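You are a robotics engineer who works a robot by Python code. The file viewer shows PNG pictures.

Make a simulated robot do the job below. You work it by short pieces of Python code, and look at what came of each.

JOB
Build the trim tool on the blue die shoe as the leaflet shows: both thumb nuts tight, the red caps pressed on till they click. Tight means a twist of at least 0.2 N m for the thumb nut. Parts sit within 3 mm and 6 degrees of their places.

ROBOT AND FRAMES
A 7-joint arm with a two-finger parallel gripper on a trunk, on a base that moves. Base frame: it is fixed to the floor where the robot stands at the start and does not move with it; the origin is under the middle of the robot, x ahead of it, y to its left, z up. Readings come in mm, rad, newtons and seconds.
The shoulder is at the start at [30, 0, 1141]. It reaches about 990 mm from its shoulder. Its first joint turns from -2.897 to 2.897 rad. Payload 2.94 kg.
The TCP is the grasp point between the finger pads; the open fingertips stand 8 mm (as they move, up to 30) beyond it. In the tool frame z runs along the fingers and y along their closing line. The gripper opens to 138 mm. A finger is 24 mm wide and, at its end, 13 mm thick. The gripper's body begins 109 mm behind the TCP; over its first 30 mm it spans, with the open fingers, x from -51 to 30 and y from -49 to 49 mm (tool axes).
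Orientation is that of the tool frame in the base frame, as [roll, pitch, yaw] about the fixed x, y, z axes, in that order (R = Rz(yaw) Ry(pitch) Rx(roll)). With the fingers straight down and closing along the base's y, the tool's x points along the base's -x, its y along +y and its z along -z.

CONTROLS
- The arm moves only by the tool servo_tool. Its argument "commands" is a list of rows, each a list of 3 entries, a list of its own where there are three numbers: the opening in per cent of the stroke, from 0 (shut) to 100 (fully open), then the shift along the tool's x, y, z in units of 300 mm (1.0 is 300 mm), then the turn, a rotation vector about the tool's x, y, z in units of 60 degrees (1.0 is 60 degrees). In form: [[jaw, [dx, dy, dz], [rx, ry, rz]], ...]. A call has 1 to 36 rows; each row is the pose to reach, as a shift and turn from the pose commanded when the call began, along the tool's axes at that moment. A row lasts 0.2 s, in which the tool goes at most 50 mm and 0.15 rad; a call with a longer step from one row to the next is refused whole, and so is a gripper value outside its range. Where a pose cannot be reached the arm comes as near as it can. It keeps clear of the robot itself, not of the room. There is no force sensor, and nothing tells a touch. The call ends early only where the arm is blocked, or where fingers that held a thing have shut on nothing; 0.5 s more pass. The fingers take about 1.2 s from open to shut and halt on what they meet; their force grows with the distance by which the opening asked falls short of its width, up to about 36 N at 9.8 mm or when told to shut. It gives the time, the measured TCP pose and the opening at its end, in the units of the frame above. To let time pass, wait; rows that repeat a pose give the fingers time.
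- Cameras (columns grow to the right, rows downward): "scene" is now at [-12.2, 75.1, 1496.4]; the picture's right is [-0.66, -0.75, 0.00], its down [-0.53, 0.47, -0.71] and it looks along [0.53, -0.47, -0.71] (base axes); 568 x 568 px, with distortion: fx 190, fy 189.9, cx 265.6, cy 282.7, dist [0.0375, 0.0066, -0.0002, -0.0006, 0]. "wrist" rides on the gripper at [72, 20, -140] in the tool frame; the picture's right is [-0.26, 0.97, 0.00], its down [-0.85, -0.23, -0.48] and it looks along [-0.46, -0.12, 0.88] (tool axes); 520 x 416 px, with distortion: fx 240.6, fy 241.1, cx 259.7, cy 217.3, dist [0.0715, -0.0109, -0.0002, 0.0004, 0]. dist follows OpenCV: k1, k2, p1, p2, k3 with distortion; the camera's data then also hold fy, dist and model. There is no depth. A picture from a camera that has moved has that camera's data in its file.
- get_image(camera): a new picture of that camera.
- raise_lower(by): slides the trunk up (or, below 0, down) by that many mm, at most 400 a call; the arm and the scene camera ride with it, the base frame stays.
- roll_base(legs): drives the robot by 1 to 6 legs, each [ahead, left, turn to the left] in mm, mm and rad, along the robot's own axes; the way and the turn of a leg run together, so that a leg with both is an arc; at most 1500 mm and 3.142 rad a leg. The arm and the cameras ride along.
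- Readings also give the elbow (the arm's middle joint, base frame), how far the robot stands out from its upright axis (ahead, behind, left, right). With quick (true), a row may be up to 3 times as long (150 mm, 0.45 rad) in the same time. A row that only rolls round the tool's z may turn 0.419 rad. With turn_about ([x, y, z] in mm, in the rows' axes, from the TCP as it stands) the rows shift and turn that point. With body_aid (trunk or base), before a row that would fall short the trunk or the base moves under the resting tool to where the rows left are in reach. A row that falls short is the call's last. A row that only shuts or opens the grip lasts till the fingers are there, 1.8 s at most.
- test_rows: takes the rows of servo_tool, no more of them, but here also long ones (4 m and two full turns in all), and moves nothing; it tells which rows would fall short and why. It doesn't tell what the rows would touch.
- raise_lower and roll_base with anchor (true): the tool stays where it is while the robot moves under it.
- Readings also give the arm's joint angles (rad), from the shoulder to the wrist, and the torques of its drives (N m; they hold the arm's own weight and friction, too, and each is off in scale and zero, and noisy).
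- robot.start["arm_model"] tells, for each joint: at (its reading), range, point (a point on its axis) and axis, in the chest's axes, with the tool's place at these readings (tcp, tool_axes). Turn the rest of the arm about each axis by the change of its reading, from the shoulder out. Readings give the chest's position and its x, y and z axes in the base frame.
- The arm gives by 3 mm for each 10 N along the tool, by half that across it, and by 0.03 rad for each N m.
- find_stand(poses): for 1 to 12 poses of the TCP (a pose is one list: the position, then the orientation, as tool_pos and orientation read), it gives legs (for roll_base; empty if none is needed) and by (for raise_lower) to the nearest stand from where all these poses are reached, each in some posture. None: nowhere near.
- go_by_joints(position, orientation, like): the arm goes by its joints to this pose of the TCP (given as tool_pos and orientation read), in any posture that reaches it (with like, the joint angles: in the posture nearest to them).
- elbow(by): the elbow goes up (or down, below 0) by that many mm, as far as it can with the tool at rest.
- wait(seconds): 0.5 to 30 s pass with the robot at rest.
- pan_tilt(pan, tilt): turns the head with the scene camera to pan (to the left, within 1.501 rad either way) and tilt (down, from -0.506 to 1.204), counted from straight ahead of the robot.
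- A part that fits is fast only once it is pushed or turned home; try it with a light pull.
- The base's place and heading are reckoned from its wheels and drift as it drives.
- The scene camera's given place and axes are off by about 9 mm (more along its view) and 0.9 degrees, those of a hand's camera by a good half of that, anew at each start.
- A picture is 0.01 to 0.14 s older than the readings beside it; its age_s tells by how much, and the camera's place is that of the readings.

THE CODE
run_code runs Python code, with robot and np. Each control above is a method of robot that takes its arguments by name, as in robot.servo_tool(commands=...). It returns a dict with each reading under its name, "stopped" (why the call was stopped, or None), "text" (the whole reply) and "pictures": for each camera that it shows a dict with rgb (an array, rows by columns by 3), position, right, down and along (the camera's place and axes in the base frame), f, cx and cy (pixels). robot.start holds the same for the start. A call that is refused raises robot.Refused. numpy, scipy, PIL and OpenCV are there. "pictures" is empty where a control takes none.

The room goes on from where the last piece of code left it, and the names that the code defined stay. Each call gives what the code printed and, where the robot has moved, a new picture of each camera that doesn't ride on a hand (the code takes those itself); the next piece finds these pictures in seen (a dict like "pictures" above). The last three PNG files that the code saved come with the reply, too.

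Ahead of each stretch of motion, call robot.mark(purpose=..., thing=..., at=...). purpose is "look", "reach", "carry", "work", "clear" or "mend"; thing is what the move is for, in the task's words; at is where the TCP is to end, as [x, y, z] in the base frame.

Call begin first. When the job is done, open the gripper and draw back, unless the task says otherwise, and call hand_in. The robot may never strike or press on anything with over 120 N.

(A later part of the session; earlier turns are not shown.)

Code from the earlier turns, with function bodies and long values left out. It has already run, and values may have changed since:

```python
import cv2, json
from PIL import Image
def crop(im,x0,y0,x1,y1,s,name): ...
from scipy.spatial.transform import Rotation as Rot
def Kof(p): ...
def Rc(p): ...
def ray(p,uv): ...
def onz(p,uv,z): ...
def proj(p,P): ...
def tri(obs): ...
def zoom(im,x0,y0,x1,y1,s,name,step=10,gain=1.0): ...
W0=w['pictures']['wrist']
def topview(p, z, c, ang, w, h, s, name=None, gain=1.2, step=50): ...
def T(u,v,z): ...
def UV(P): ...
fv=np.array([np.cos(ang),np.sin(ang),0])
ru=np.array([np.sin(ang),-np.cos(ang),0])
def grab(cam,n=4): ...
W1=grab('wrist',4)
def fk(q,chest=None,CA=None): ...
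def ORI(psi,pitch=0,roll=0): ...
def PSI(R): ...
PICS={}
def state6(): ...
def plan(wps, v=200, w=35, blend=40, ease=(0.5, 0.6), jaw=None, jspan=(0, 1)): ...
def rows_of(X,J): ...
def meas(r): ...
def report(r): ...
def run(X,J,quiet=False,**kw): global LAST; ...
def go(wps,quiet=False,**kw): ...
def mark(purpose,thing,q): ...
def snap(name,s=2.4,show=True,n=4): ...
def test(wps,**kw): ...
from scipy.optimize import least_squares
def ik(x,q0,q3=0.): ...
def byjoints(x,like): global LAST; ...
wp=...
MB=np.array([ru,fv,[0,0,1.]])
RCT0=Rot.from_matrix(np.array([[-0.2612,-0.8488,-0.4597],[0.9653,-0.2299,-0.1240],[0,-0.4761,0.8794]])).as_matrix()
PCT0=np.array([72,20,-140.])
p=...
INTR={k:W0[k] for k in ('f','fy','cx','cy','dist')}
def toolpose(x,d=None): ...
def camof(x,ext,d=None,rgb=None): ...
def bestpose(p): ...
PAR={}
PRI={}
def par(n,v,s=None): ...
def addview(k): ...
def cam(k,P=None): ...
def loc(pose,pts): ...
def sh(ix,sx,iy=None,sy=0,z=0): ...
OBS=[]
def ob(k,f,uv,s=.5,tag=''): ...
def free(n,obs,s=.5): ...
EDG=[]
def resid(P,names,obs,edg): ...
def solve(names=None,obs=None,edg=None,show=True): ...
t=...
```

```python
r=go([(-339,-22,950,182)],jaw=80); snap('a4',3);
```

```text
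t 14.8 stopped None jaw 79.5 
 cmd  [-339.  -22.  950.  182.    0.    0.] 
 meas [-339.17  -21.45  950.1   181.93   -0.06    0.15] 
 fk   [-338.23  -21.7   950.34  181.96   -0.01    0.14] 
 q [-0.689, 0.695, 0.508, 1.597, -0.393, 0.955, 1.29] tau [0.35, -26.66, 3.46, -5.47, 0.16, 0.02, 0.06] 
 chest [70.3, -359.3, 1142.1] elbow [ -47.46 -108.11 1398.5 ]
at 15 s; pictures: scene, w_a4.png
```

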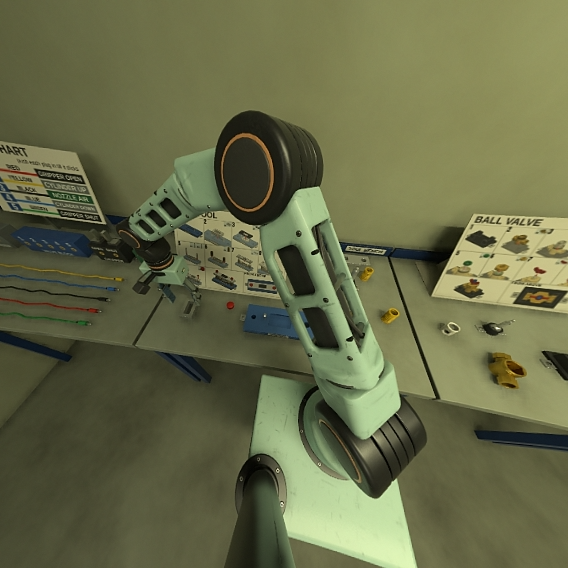

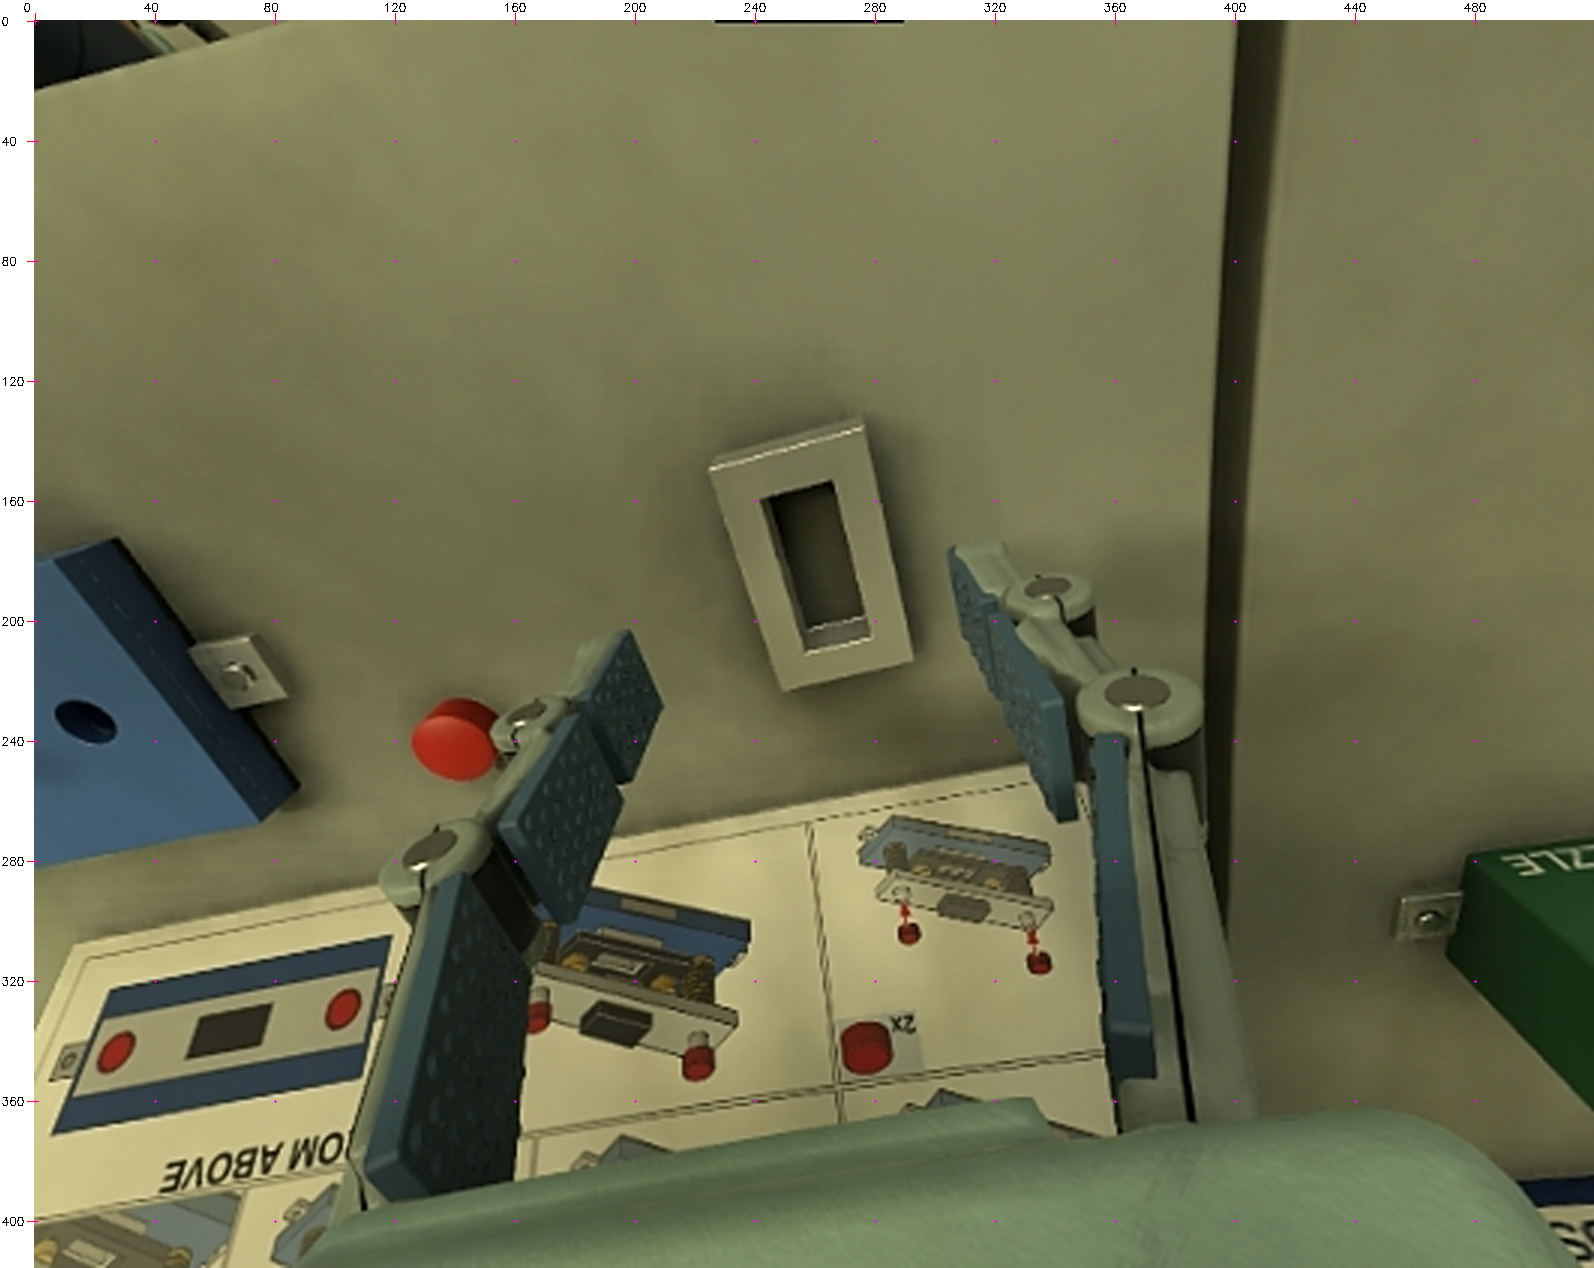

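```python
from scipy.ndimage import map_coordinates, gaussian_filter1d
addview('a4')
ob('a4',sh(0,-1,1,1),(75.3,266.8));ob('a4',sh(4,-1),(16.7,233.5))
ob('a4',lambda P:P['lf1'],(27,343.8));ob('a4',lambda P:P['lf2'],(102.3,329.3));ob('a4',lambda P:P['leafBR'],(13,307.5));ob('a4',lambda P:P['scrL'],(66.3,219))
par('sh_h',[22]); ob('a4',lambda P:loc(P['shoe'],[-P['sdim'][0],P['sdim'][1],-P['sh_h'][0]]),(88.3,255)); ob('a4',lambda P:loc(P['shoe'],[-P['sdim'][0],-P['sdim'][1],-P['sh_h'][0]]),(28,172))
par('ins',[-330,-22,884,90]); par('idim',[38,23,25,10])
def ic(i,sx,sy): return lambda P: loc(P['ins'],[sx*P['idim'][i],sy*P['idim'][i+1],0])
for k,i,l in [('a4',0,[(224.3,149.3),(276.2,135),(292.6,213),(248.7,223.3)]),('a4',2,[(241.4,159.4),(265.9,153),(278.5,205.8),(256.5,211.3)]),('a3',2,[(418.5,22),(439.7,25),(403,85.5),(385,84)])]:
    for (sx,sy),uv in zip([(-1,-1),(-1,1),(1,1),(1,-1)],l): ob(k,ic(i,sx,sy),uv,.6,'ins')
ob('a3',ic(0,1,-1),(368.5,95.3),.7,'ins')
par('fing80',[39.75,23],[.6,10])
for sx,sy,uv in [(1,1,(304,176)),(1,-1,(198,202.8)),(-1,-1,(209.3,228.2))]:
    ob('T:a4',lambda P,sx=sx,sy=sy:np.array([sx*P['fing'][2],sy*P['fing80'][0],P['fing80'][1]]),uv,.8,'fing')
def seg(fa,fb,n=10,t0=.1,t1=.9):
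    t=np.linspace(t0,t1,n)[:,None]; return lambda P,dt=0: fa(P)*(1-t-dt)+fb(P)*(t+dt)
def circ(fc,fr,a0=0,a1=360,n=16):
    a=np.radians(np.linspace(a0,a1,n,endpoint=(a1-a0<360)))
    return lambda P,dt=0: fc(P)+fr(P)*np.stack([np.cos(a+dt),np.sin(a+dt),0*a],1)
def findedge(e,rng=2.0):
    c=cam(e['k']); uv=proj(c,e['f'](PAR)); t=proj(c,e['f'](PAR,0.01))-uv; t/=np.linalg.norm(t,axis=1)[:,None]; n=np.stack([-t[:,1],t[:,0]],1)
    s=np.arange(-rng-1.5,rng+1.51,.1); im=c['rgb'].astype(float)
    pts=uv[:,None,None,:]+s[None,:,None,None]*n[:,None,None,:]+np.array([-1,-.5,0,.5,1])[None,None,:,None]*e.get('w',1.)*t[:,None,None,:]
    pr=np.stack([map_coordinates(im[...,ch],[pts[...,1],pts[...,0]],order=1,mode='nearest').mean(2) for ch in range(3)],-1)
    g=np.linalg.norm(gaussian_filter1d(pr,5,axis=1,order=1)*10,axis=2); m=np.abs(s)<=rng+1e-6
    g=g[:,m]; i=g.argmax(1); sm=s[m]
    e['uv']=uv+sm[i][:,None]*n; e['n']=n
    ok=(i>0)&(i<len(sm)-1)&(g.max(1)>e.get('thr',6))&(uv[:,0]>2)&(uv[:,0]<517)&(uv[:,1]>2)&(uv[:,1]<413)
    if e.get('mask') is not None: ok&=np.array([bool(e['mask'](*q)) for q in uv])
    e['ok']=ok
def edge(k,f,s=.5,tag='',L=None,rng=2.0,**kw):
    e=dict(k=k,f=f,s=s,tag=tag,**kw); findedge(e,rng); (EDG if L is None else L).append(e); return e
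def overlay(k,box,s,name,curves=(),pts=(),edg=None,gain=1.4,step=10):
    x0,y0,x1,y1=box; c=cam(k); zoom(c['rgb'],x0,y0,x1,y1,s,name,step,gain); im=np.array(Image.open(name))
    tf=lambda uv:((np.array(uv)-[x0,y0]+.5)*s-.5+[34,20])
    for cv in curves: cv2.polylines(im,[(tf(proj(c,cv))*16).astype(np.int32)],False,(0,255,0),1,cv2.LINE_AA,4)
    for q in pts: cv2.drawMarker(im,tuple(int(round(a)) for a in tf(proj(c,q)[0])),(0,255,255),cv2.MARKER_CROSS,9,1)
    for e in (EDG if edg is None else edg):
        if e['k']==k:
            for q in e['uv'][e['ok']]: cv2.circle(im,tuple(int(round(a)) for a in tf(q)),2,(255,0,0),-1)
    Image.fromarray(im).save(name)
def rectc(pose,a,b,z=0):
    c=np.array([[-a,-b,z],[a,-b,z],[a,b,z],[-a,b,z],[-a,-b,z]]); return loc(pose,np.concatenate([np.linspace(p,q,8) for p,q in zip(c[:-1],c[1:])]))
def circc(c,r): a=np.linspace(0,2*np.pi,40); return np.array(c)+r*np.stack([np.cos(a),np.sin(a),0*a],1)
solve(show=False)
CS=[(-1,-1),(1,-1),(1,1),(-1,1)]
for j in range(4):
    a,b=CS[j],CS[(j+1)%4]
    if j>0: edge('a2',seg(sh(0,a[0],1,a[1]),sh(0,b[0],1,b[1])),mask=lambda x,y:not(x>350 and y>168))
    edge('a2',seg(sh(2,a[0],3,a[1]),sh(2,b[0],3,b[1]),6))
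    if j!=3: edge('a4',seg(ic(0,*a),ic(0,*b)),tag='ins')
par('rh',[8.5,11])
edge('a2',circ(sh(4,-1),lambda P:P['rh'][0]));edge('a2',circ(sh(4,1),lambda P:P['rh'][1]));edge('a1',circ(sh(4,-1),lambda P:P['rh'][0]));edge('a4',circ(sh(4,-1),lambda P:P['rh'][0]))
edge('a3',seg(sh(0,-1,1,1),sh(0,1,1,1),10,.02,.65));edge('a4',seg(sh(0,-1,1,1),sh(0,1,1,1),8,.02,.3))
solve(show=['ext','shoe','sdim','sh_h','ins','idim','fing','fing80','rh','d_a4'])
overlay('a4',(180,120,330,240),8,'z1.png',[rectc(PAR['ins'],*PAR['idim'][:2]),rectc(PAR['ins'],*PAR['idim'][2:]),rectc(PAR['ins'],*PAR['idim'][:2],PAR['shoe'][2]-PAR['sh_h'][0]-PAR['ins'][2])])
overlay('a2',(130,80,400,200),5,'z2.png',[rectc(PAR['shoe'],*PAR['sdim'][:2]),rectc(PAR['shoe'],*PAR['sdim'][2:4])])
for k in PICS: print(k,PICS[k]['x']-PICS[k]['cmd'],PAR['d_'+k])
```

```text
rms 0.357
  ext [ 1.42  4.65  0.91  0.17 -0.07  0.02] +- [0.74 0.45 1.14 0.18 0.09 0.08]
  shoe [ -7.61 -23.03 880.53  -0.29] +- [0.53 0.84 1.26 0.1 ]
  sdim [122.33  49.79  38.88  23.8   94.29  57.  ] +- [   0.26    0.15    0.16    0.14    0.21 1000.  ]
  fing [69.01  7.11 11.65] +- [0.51 1.31 0.26]
  d_a4 [ 0.07  0.03 -0.14 -0.01  0.01  0.06] +- [0.43 0.39 0.41 0.08 0.07 0.07]
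  sh_h [21.65] +- [0.48]
  ins [-343.87  -19.85  877.98   91.57] +- [0.5  0.76 1.38 0.22]
  idim [37.77 22.85 25.74 10.99] +- [0.27 0.15 0.21 0.23]
  fing80 [40.18 26.29] +- [0.43 1.74]
  rh [ 8.21 10.82] +- [0.09 0.14]
a1 [-0.38 -0.13 -0.38  0.01 -0.08  0.22] [ 0.2   0.03 -0.02 -0.   -0.02 -0.01]
a2 [ 0.43 -0.45  0.27  0.04 -0.14 -0.04] [-0.51  0.01  0.11  0.    0.01 -0.01]
a3 [0.39 0.44 0.24 0.07 0.12 0.12] [ 0.15 -0.09  0.   -0.02  0.01 -0.05]
W1 [ 0.27 -0.12 -0.4   0.06  0.06  0.  ] [-0.01  0.06  0.11  0.03  0.02 -0.01]
a4 [ 0.21  0.29 -0.04 -0.02 -0.04  0.12] [ 0.07  0.03 -0.14 -0.01  0.01  0.06]
at 15 s; pictures: z1.png, z2.png
```

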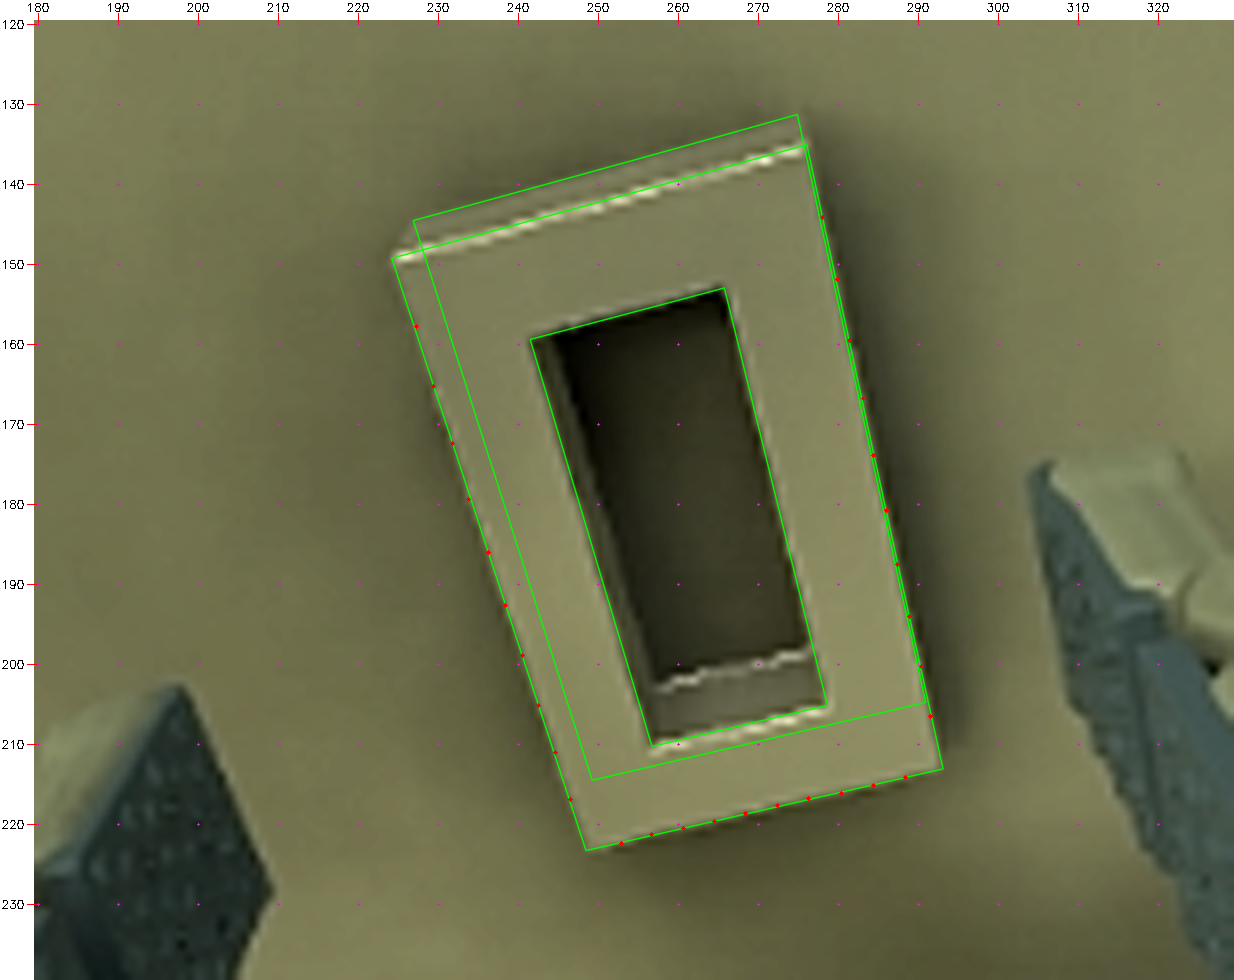

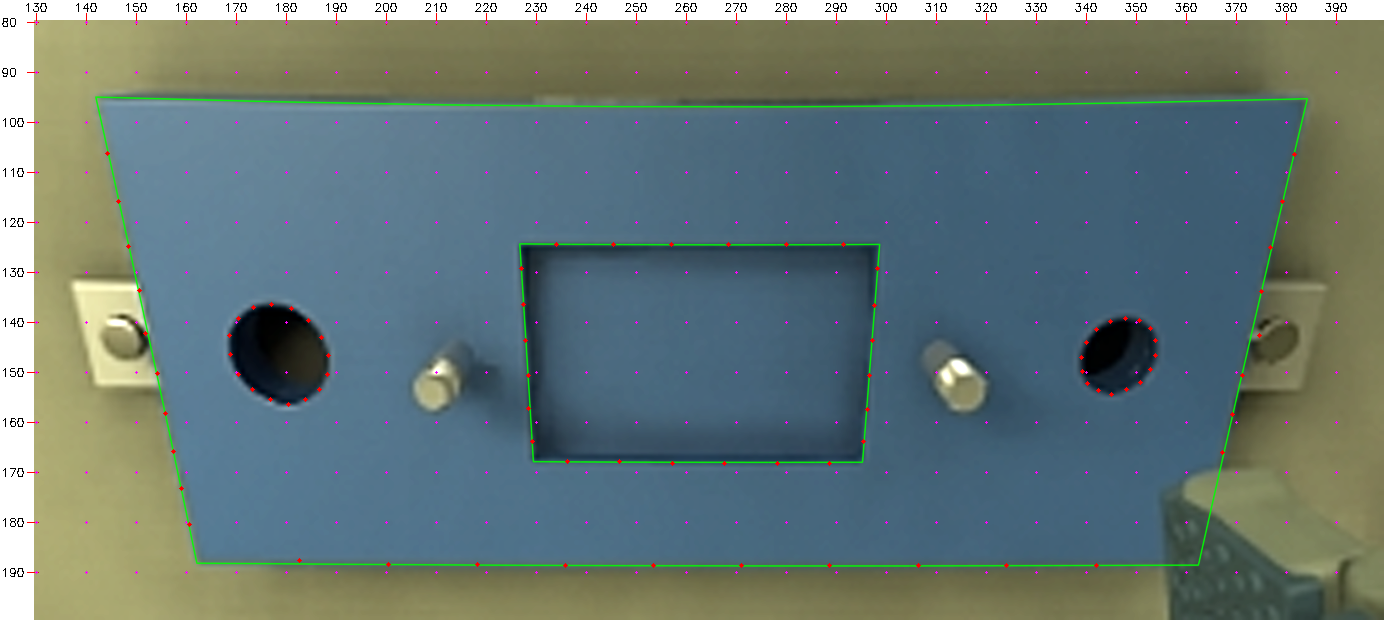

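```python
def grip(wd,quiet=False):
    return run(np.array([state6()]),np.array([float(wd)]),quiet)
g=(-344.1,-20.1,898,181.6)
mark('reach','die insert',g)
go([g],v=100,jaw=60,quiet=True); r=grip(33); snap('a5',3);
```

```text
t 17.1 stopped None jaw 46.1 
 cmd  [-344.1  -20.1  898.   181.6    0.     0. ] 
 meas [-344.52  -20.8   896.9   181.82   -0.06   -0.02] 
 fk   [-344.06  -20.44  897.91  181.77   -0.12    0.17] 
 q [-0.726, 0.789, 0.463, 1.593, -0.429, 0.866, 1.318] tau [0.3, -27.1, 3.26, -5.38, 0.13, 0.24, 0.06] 
 chest [70.3, -359.4, 1142.1] elbow [ -67.81  -96.84 1372.8 ]
at 17 s; pictures: scene, w_a5.png
```

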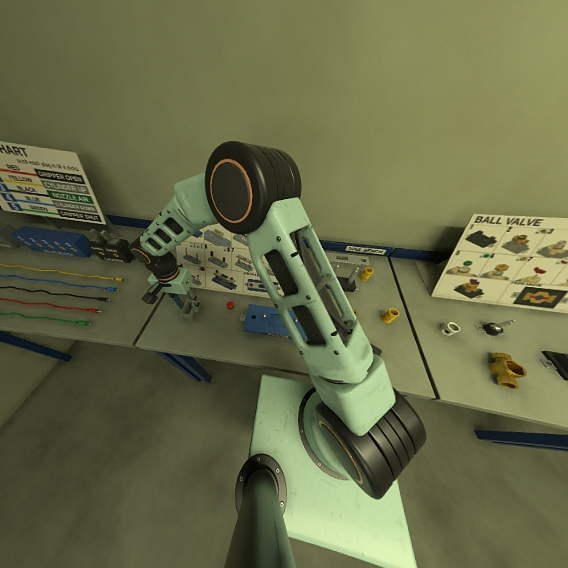

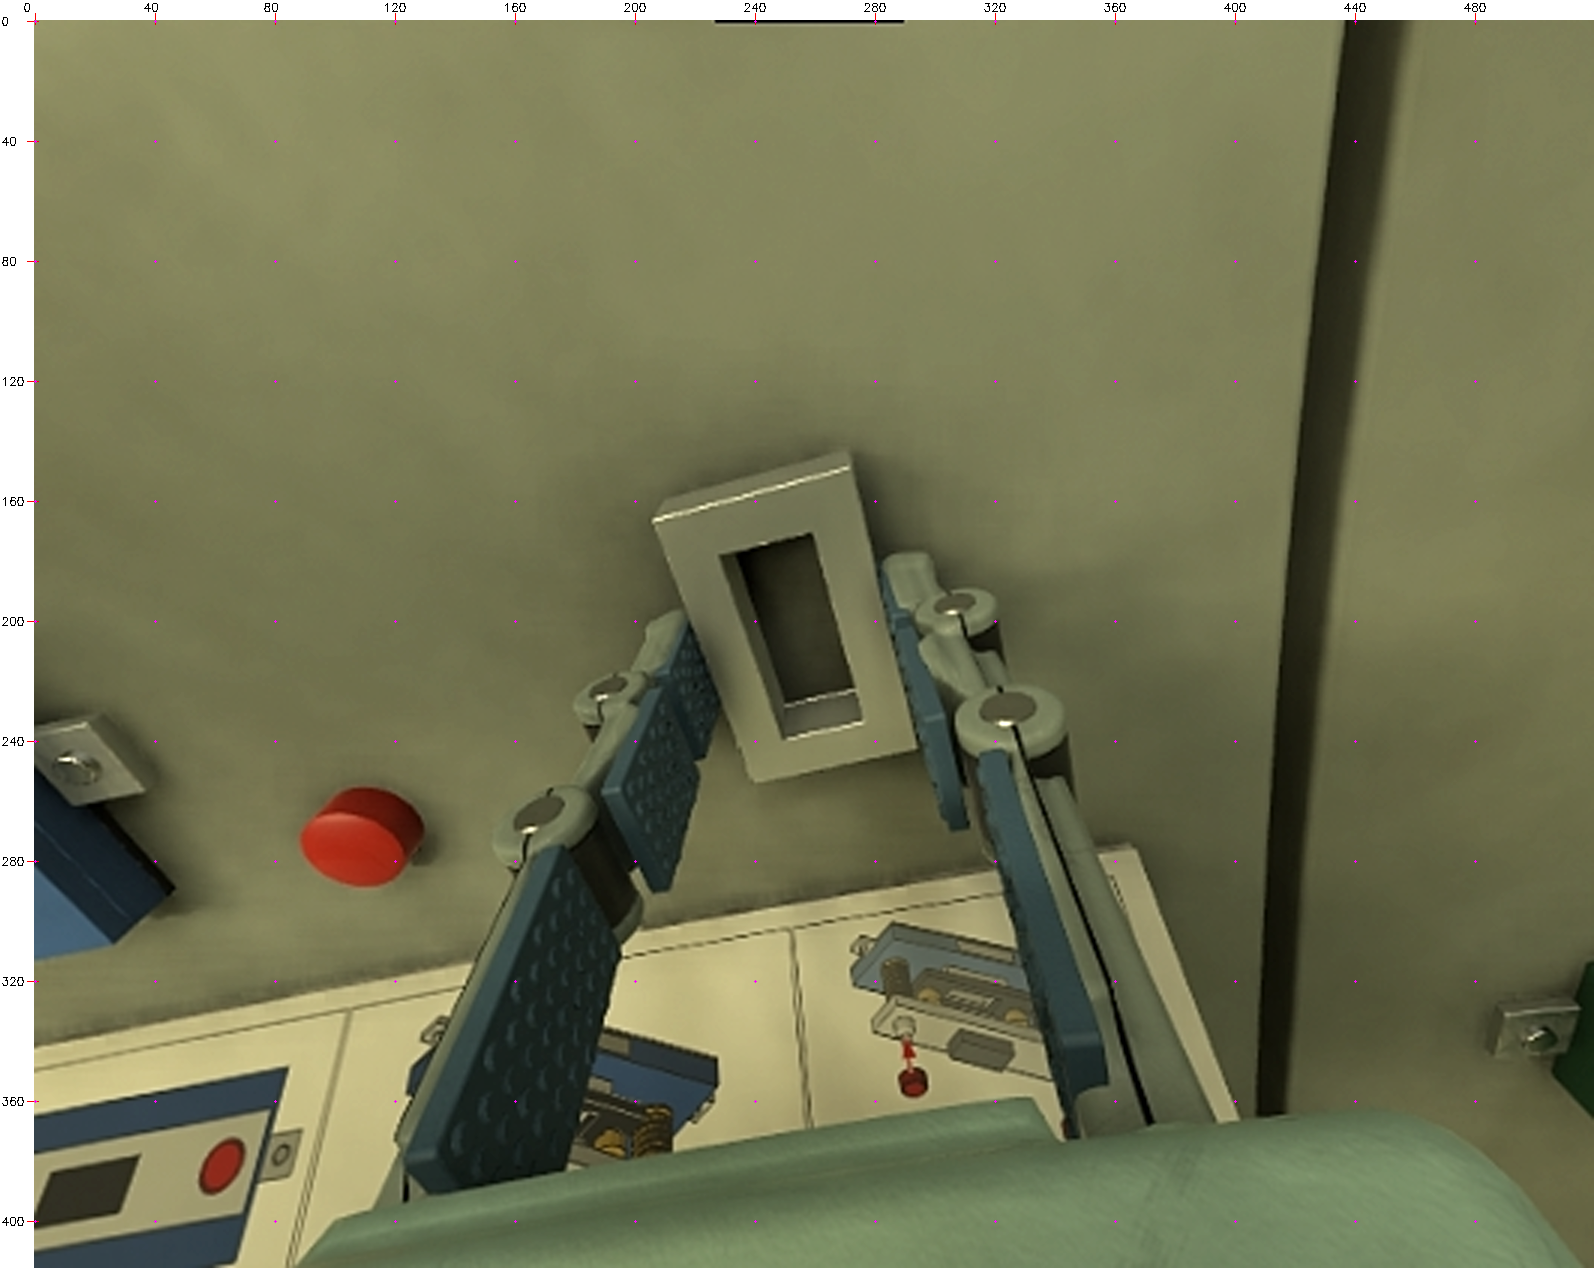

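```python
wps=[(-344,-20,985,186),(-7.6,-23,990,269.7),(-7.6,-23,932,269.7)]
t=test(wps)
if 'every' in t['text']:
    mark('carry','die insert',(-7.6,-23,911))
    go(wps,blend=[55,28],w=40); snap('a6',3);
```

```text
18 every row is in reach 
t 20.8 stopped None jaw 46.1 
 cmd  [ -7.6 -23.  932.  269.7   0.    0. ] 
 meas [ -6.88 -22.5  932.1  269.66  -0.06  -0.03] 
 fk   [ -7.47 -21.55 931.86 269.55   0.09   0.07] 
 q [0.353, 0.265, 0.871, 2.438, -0.384, 0.562, -0.738] tau [0.88, -11.77, 2.35, -5.02, -0.01, 0.2, 0.12] 
 chest [70.9, -359.5, 1141.1] elbow [ 142.36 -178.25 1485.4 ]
at 21 s; pictures: scene, w_a6.png
```

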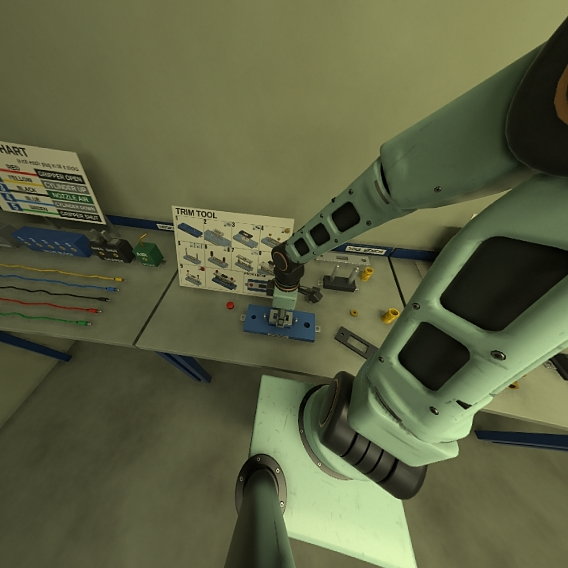

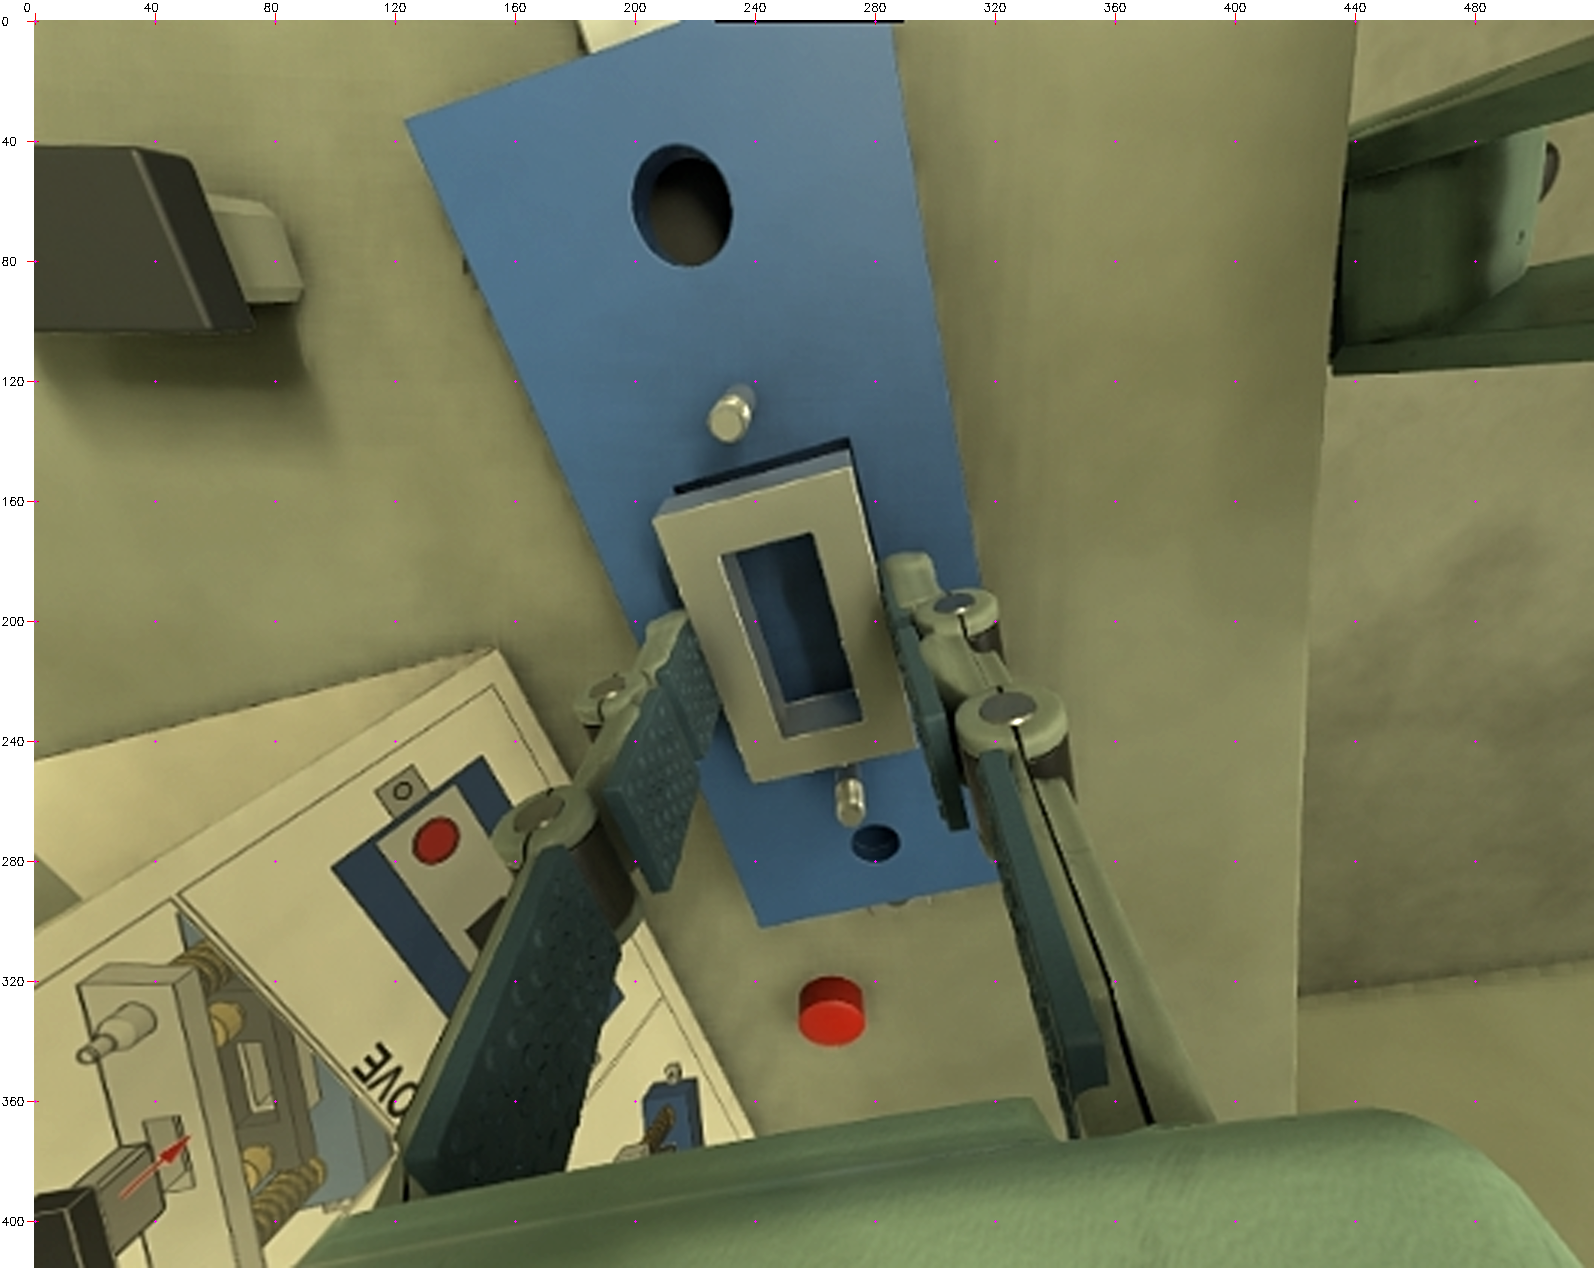

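```python
p=grab('wrist'); print(p['position'],PICS['a6']['position'],PICS['a6']['spread'],np.abs(p['rgb'].astype(int)-PICS['a6']['rgb']).mean())
addview('a5');addview('a6')
def blueish(k):
    im=cv2.GaussianBlur(PICS[k]['rgb'],(0,0),.7).astype(float); return (im[...,2]>1.16*im[...,1])&(im[...,2]>1.35*im[...,0])&(im[...,2]>45)
def tableish(k):
    im=cv2.GaussianBlur(PICS[k]['rgb'],(0,0),.7).astype(float); return (np.abs(im[...,0]/(im[...,1]+1)-.98)<.07)&(np.abs(im[...,2]/(im[...,1]+1)-.68)<.1)&(im[...,1]>45)
def shoe_edges(k,holes=(-1,1),rng=3,n=14,L=None,sides=range(4),mask=None):
    B=blueish(k); Tm=tableish(k); c=cam(k); cp=c['position']-PAR['shoe'][:3]
    def at(M,uv): 
        q=np.round(uv).astype(int); ok=(q[:,0]>=0)&(q[:,0]<520)&(q[:,1]>=0)&(q[:,1]<416); return ok&M[np.clip(q[:,1],0,415),np.clip(q[:,0],0,519)]
    for j in sides:
        a,b=CS[j],CS[(j+1)%4]; nrm=(np.array(a)+b)/2
        if nrm@cp[:2]>np.abs(nrm)@PAR['sdim'][:2]: continue
        e=edge(k,seg(sh(0,a[0],1,a[1]),sh(0,b[0],1,b[1]),n if j%2==0 else n*2//3,.03,.97),tag='shoe',rng=rng,L=L,mask=mask)
        e['ok']&=(at(B,e['uv']+3*e['n'])&at(Tm,e['uv']-3*e['n']))|(at(B,e['uv']-3*e['n'])&at(Tm,e['uv']+3*e['n']))
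    for s in holes:
        e=edge(k,circ(sh(4,s),lambda P,s=s:P['rh'][(s+1)//2]),tag='shoe',rng=rng,L=L,mask=mask); e['ok']&=at(B,e['uv']+2.5*e['n'])|at(B,e['uv']-2.5*e['n'])
def prune(L=None,th=1.2):
    for e in (EDG if L is None else L): e['ok']&=np.abs(((proj(cam(e['k']),e['f'](PAR))-e['uv'])*e['n']).sum(1))<th
ob('a6',sh(0,1,1,1),(123,32.8));ob('a6',sh(0,-1,1,1),(241.7,302));ob('a6',sh(2,1,3,1),(212.7,155.3));ob('a6',sh(2,1,3,-1),(271.2,138.5))
ob('a6',lambda P:P['lf1'],(133.3,273));ob('a5',lambda P:P['lf2'],(62,381.3));ob('a5',sh(0,-1,1,1),(26.3,307.5))
ob('a5',lambda P:loc(P['shoe'],[-P['sdim'][0],P['sdim'][1],-P['sh_h'][0]]),(46.7,289.3))
free('gscr',[('a4',(464.8,299)),('a5',(501,339))],.8)
shoe_edges('a6')
par('ins2',[-7.6,-23,912,179.7,0,0],[1e3,1e3,1e3,1e3,.3,1]); par('ih',[20]); par('ins1',PAR['ins'])
def oc(n,d,i,sx,sy,h=None): return lambda P: loc(P[n],[sx*P[d][i],sy*P[d][i+1],0 if h is None else -P[h][0]])
for (sx,sy),uv in zip([(-1,-1),(-1,1),(1,1),(1,-1)],[(205.6,166.2),(272.2,147.8),(294,242.6),(239.4,253.8)]):
    ob('a6',oc('ins2','idim',0,sx,sy),uv,.6,'ins'); ob('a5',lambda P,sx=sx,sy=sy:loc(np.r_[P['ins1'][:2],P['ins'][2],P['ins1'][3]],[sx*P['idim'][0],sy*P['idim'][1],0]),uv,.6,'ins')
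ob('a6',oc('ins2','idim',0,-1,1,'ih'),(271,142.6),.6);ob('a6',oc('ins2','idim',0,-1,-1,'ih'),(210.3,159.3),.7)
PRI['idim']=(np.array([38,23.05,25.7,11]),np.array([10,.15,10,10]))
solve(show=False)
for j in range(3): edge('a6',seg(oc('ins2','idim',0,*CS[j]),oc('ins2','idim',0,*CS[j+1])),tag='ins')
edge('a6',seg(oc('ins2','idim',0,-1,-1,'ih'),oc('ins2','idim',0,-1,1,'ih')),tag='ins',rng=1.5)
edge('a6',seg(sh(2,1,3,1),sh(2,1,3,-1)),rng=1.5)
par('stud',[35]); 
def stud(s): return lambda P: loc(P['shoe'],[s*P['sdim'][5],0,P['stud'][0]])
ob('a2',stud(1),(209.4,154.1),.7);ob('a2',stud(-1),(316,154.4),.7);ob('a6',stud(1),(230.3,134.2),.7);ob('a6',stud(-1),(272,265.7),.7);ob('a1',stud(-1),(479.3,211.7),.7)
solve(show=False);prune()
solve(show=['ext','shoe','sdim','sh_h','ins','ins1','ins2','ih','idim','fing','fing80','rh','d_a6','d_a5','stud'])
print(PICS['a6']['x'])
overlay('a6',(110,10,340,310),4,'z1.png',[rectc(PAR['ins2'],*PAR['idim'][:2]),rectc(PAR['shoe'],*PAR['sdim'][:2]),rectc(PAR['shoe'],*PAR['sdim'][2:4])],pts=[stud(1)(PAR),stud(-1)(PAR)])
overlay('a1',(420,170,500,230),12,'z2.png',[rectc(PAR['shoe'],*PAR['sdim'][2:4],-8)])
```

```text
[ 358.6 -372.3 1073. ] [ 358.6 -372.3 1073. ] [0. 0. 0.] 6.310932877218935
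rms 0.366
  ext [ 2.06  5.03  1.01  0.   -0.06 -0.04] +- [0.54 0.41 1.05 0.11 0.08 0.07]
  shoe [ -7.95 -22.77 880.61  -0.2 ] +- [0.4  0.47 1.13 0.08]
  sdim [122.08  49.9   38.84  23.79  94.19  54.08] +- [0.21 0.11 0.12 0.12 0.17 0.33]
  fing [69.21  7.41 11.7 ] +- [0.45 1.17 0.25]
  sh_h [21.67] +- [0.38]
  ins [-344.21  -19.75  877.37   91.63] +- [0.44 0.53 1.26 0.22]
  idim [37.9  22.96 25.8  11.02] +- [0.21 0.11 0.21 0.23]
  fing80 [40.22 26.62] +- [0.41 1.51]
  rh [ 8.21 10.81] +- [0.08 0.08]
  d_a5 [ 0.    0.21  0.2   0.01 -0.02  0.02] +- [0.4  0.38 0.38 0.08 0.08 0.07]
  d_a6 [ 0.4  -0.46  0.19 -0.01 -0.01 -0.02] +- [0.46 0.43 0.29 0.08 0.07 0.06]
  ins2 [ -6.68 -22.82 912.91 179.46   0.01   0.04] +- [0.55 0.5  1.33 0.21 0.28 0.57]
  ih [17.25] +- [1.15]
  ins1 [-344.55  -20.24  877.98   91.55] +- [   0.52    0.63 1000.      0.32]
  stud [32.95] +- [0.7]
[ -7.33 -21.94 932.34 269.62   0.02   0.04]
at 21 s; pictures: z1.png, z2.png
```

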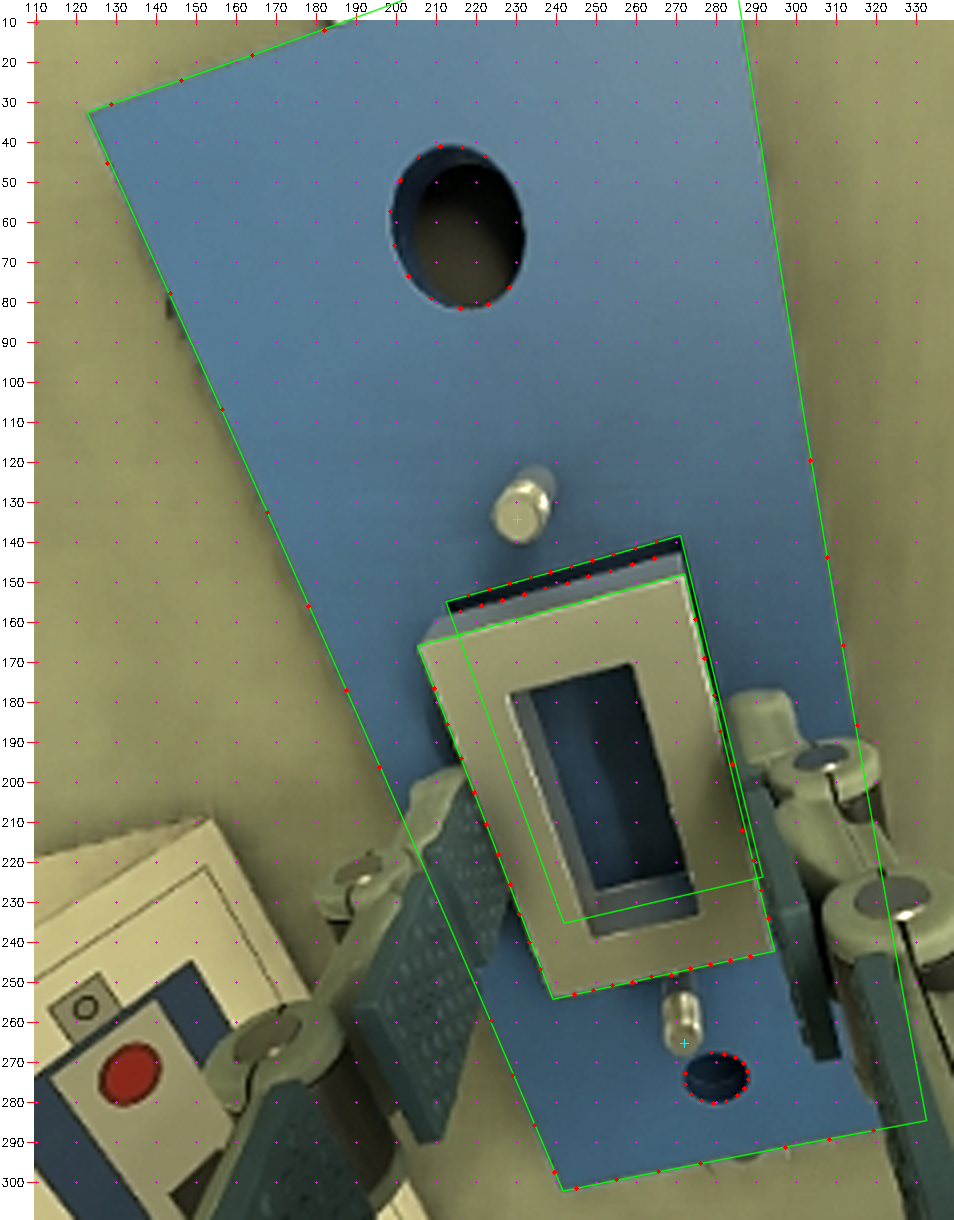

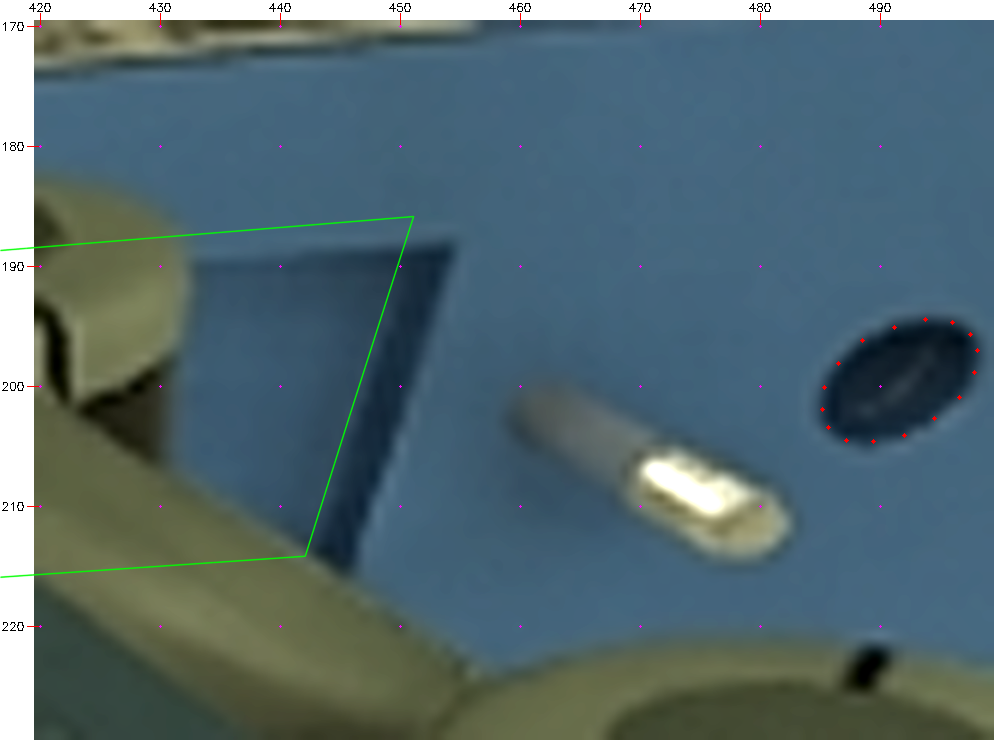

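```python
def shift(a,b,box):
    x0,y0,x1,y1=box; A=cv2.cvtColor(a[y0:y1,x0:x1],cv2.COLOR_RGB2GRAY).astype(np.float32);B=cv2.cvtColor(b[y0:y1,x0:x1],cv2.COLOR_RGB2GRAY).astype(np.float32)
    cc,M=cv2.findTransformECC(A,B,np.eye(2,3,dtype=np.float32),cv2.MOTION_TRANSLATION,(3,50,1e-5),None,3); return M[:,2],cc
print(shift(PICS['a6']['rgb'],p['rgb'],(110,10,320,130)),PICS['a6']['rgb'].mean(),p['rgb'].mean())
x=state6(); tgt=x+np.array([-1.15,0,0,.3,0,0])
go([(*tgt[:2],924,tgt[3]),(*tgt[:2],910.3,tgt[3])],v=25,blend=3); snap('a7',3);
```

```text
(array([-0.,  0.], dtype=float32), 0.9997618241970212) 80.85297398915188 74.54228149654833
t 22.4 stopped None jaw 46.1 
 cmd  [ -8.75 -23.   910.3  270.     0.     0.  ] 
 meas [ -7.26 -23.02 912.7  270.06  -0.06   0.03] 
 fk   [ -8.6  -21.71 912.32 270.22  -0.01   0.18] 
 q [0.267, 0.326, 0.791, 2.447, -0.489, 0.51, -0.648] tau [0.65, -11.35, 2.11, -3.39, 0.12, -0.36, 0.06] 
 chest [70.5, -359.6, 1141.3] elbow [ 141.64 -155.17 1476.5 ]
at 22 s; pictures: scene, w_a7.png
```

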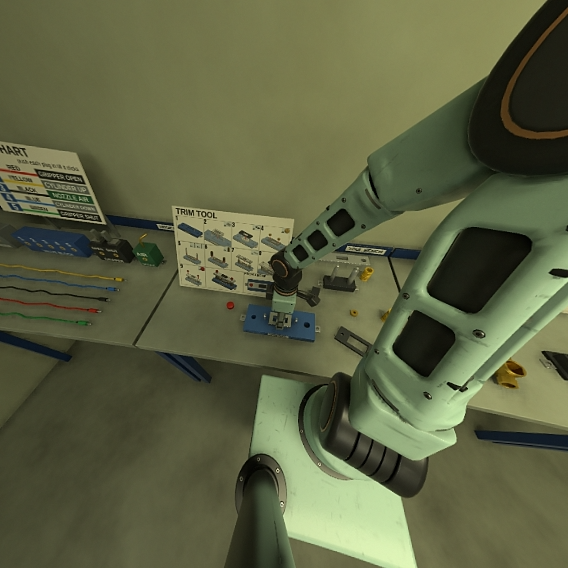

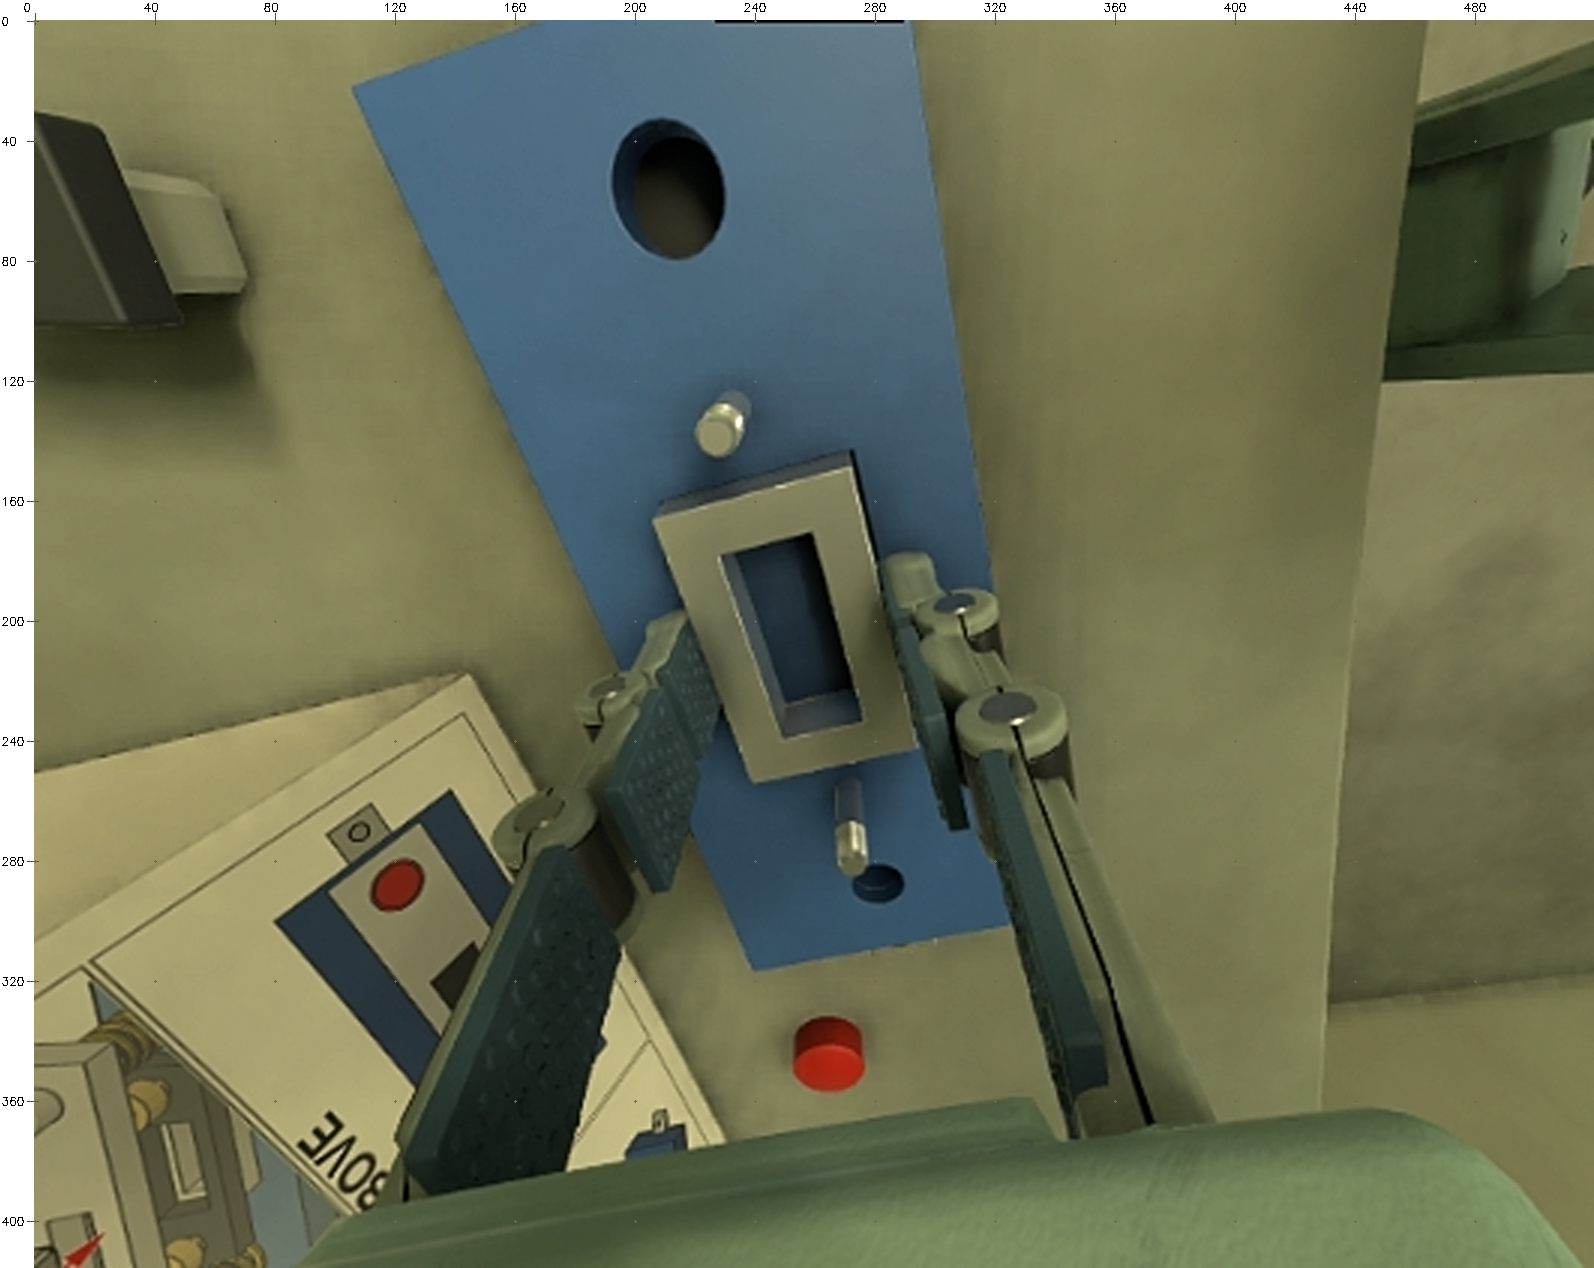

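```python
def locate(k,**kw):
    addview(k); L=[]; shoe_edges(k,L=L,**kw); solve(['d_'+k],[],L,show=False); kw['rng']=1.5; L=[]; shoe_edges(k,L=L,**kw); prune(L,1.0); solve(['d_'+k],[],L,show=False); EDG.extend(L)
    p,R=toolpose(PICS[k]['x'],PAR['d_'+k]); print(k,'n',sum(e['ok'].sum() for e in L),'tool',p,PSI(MB.T@R),'d',PAR['d_'+k],'true-cmd',p-PICS[k]['cmd'][:3]); return p,R
p7,R7=locate('a7')
p6,R6=toolpose(PICS['a6']['x'],PAR['d_a6']); h=R6.T@(PAR['ins2'][:3]-p6); print(h,p7+R7@h-PAR['shoe'][:3])
zoom(PICS['a1']['rgb'],190,150,310,240,10,'z1.png',10,1.4); zoom(PICS['a2']['rgb'],0,60,110,230,6,'z2.png',10,1.4); zoom(PICS['a7']['rgb'],180,110,330,300,6,'z3.png',10,1.5)
```

```text
a7 n 53 tool [ -7.99 -22.16 912.71] [270.04   0.01   0.1 ] d [-0.11 -0.14  0.16 -0.    0.03 -0.08] true-cmd [0.76 0.84 2.41]
[ 0.26  0.43 19.62] [ 0.22  0.21 12.48]
at 22 s; pictures: z1.png, z2.png, z3.png
```

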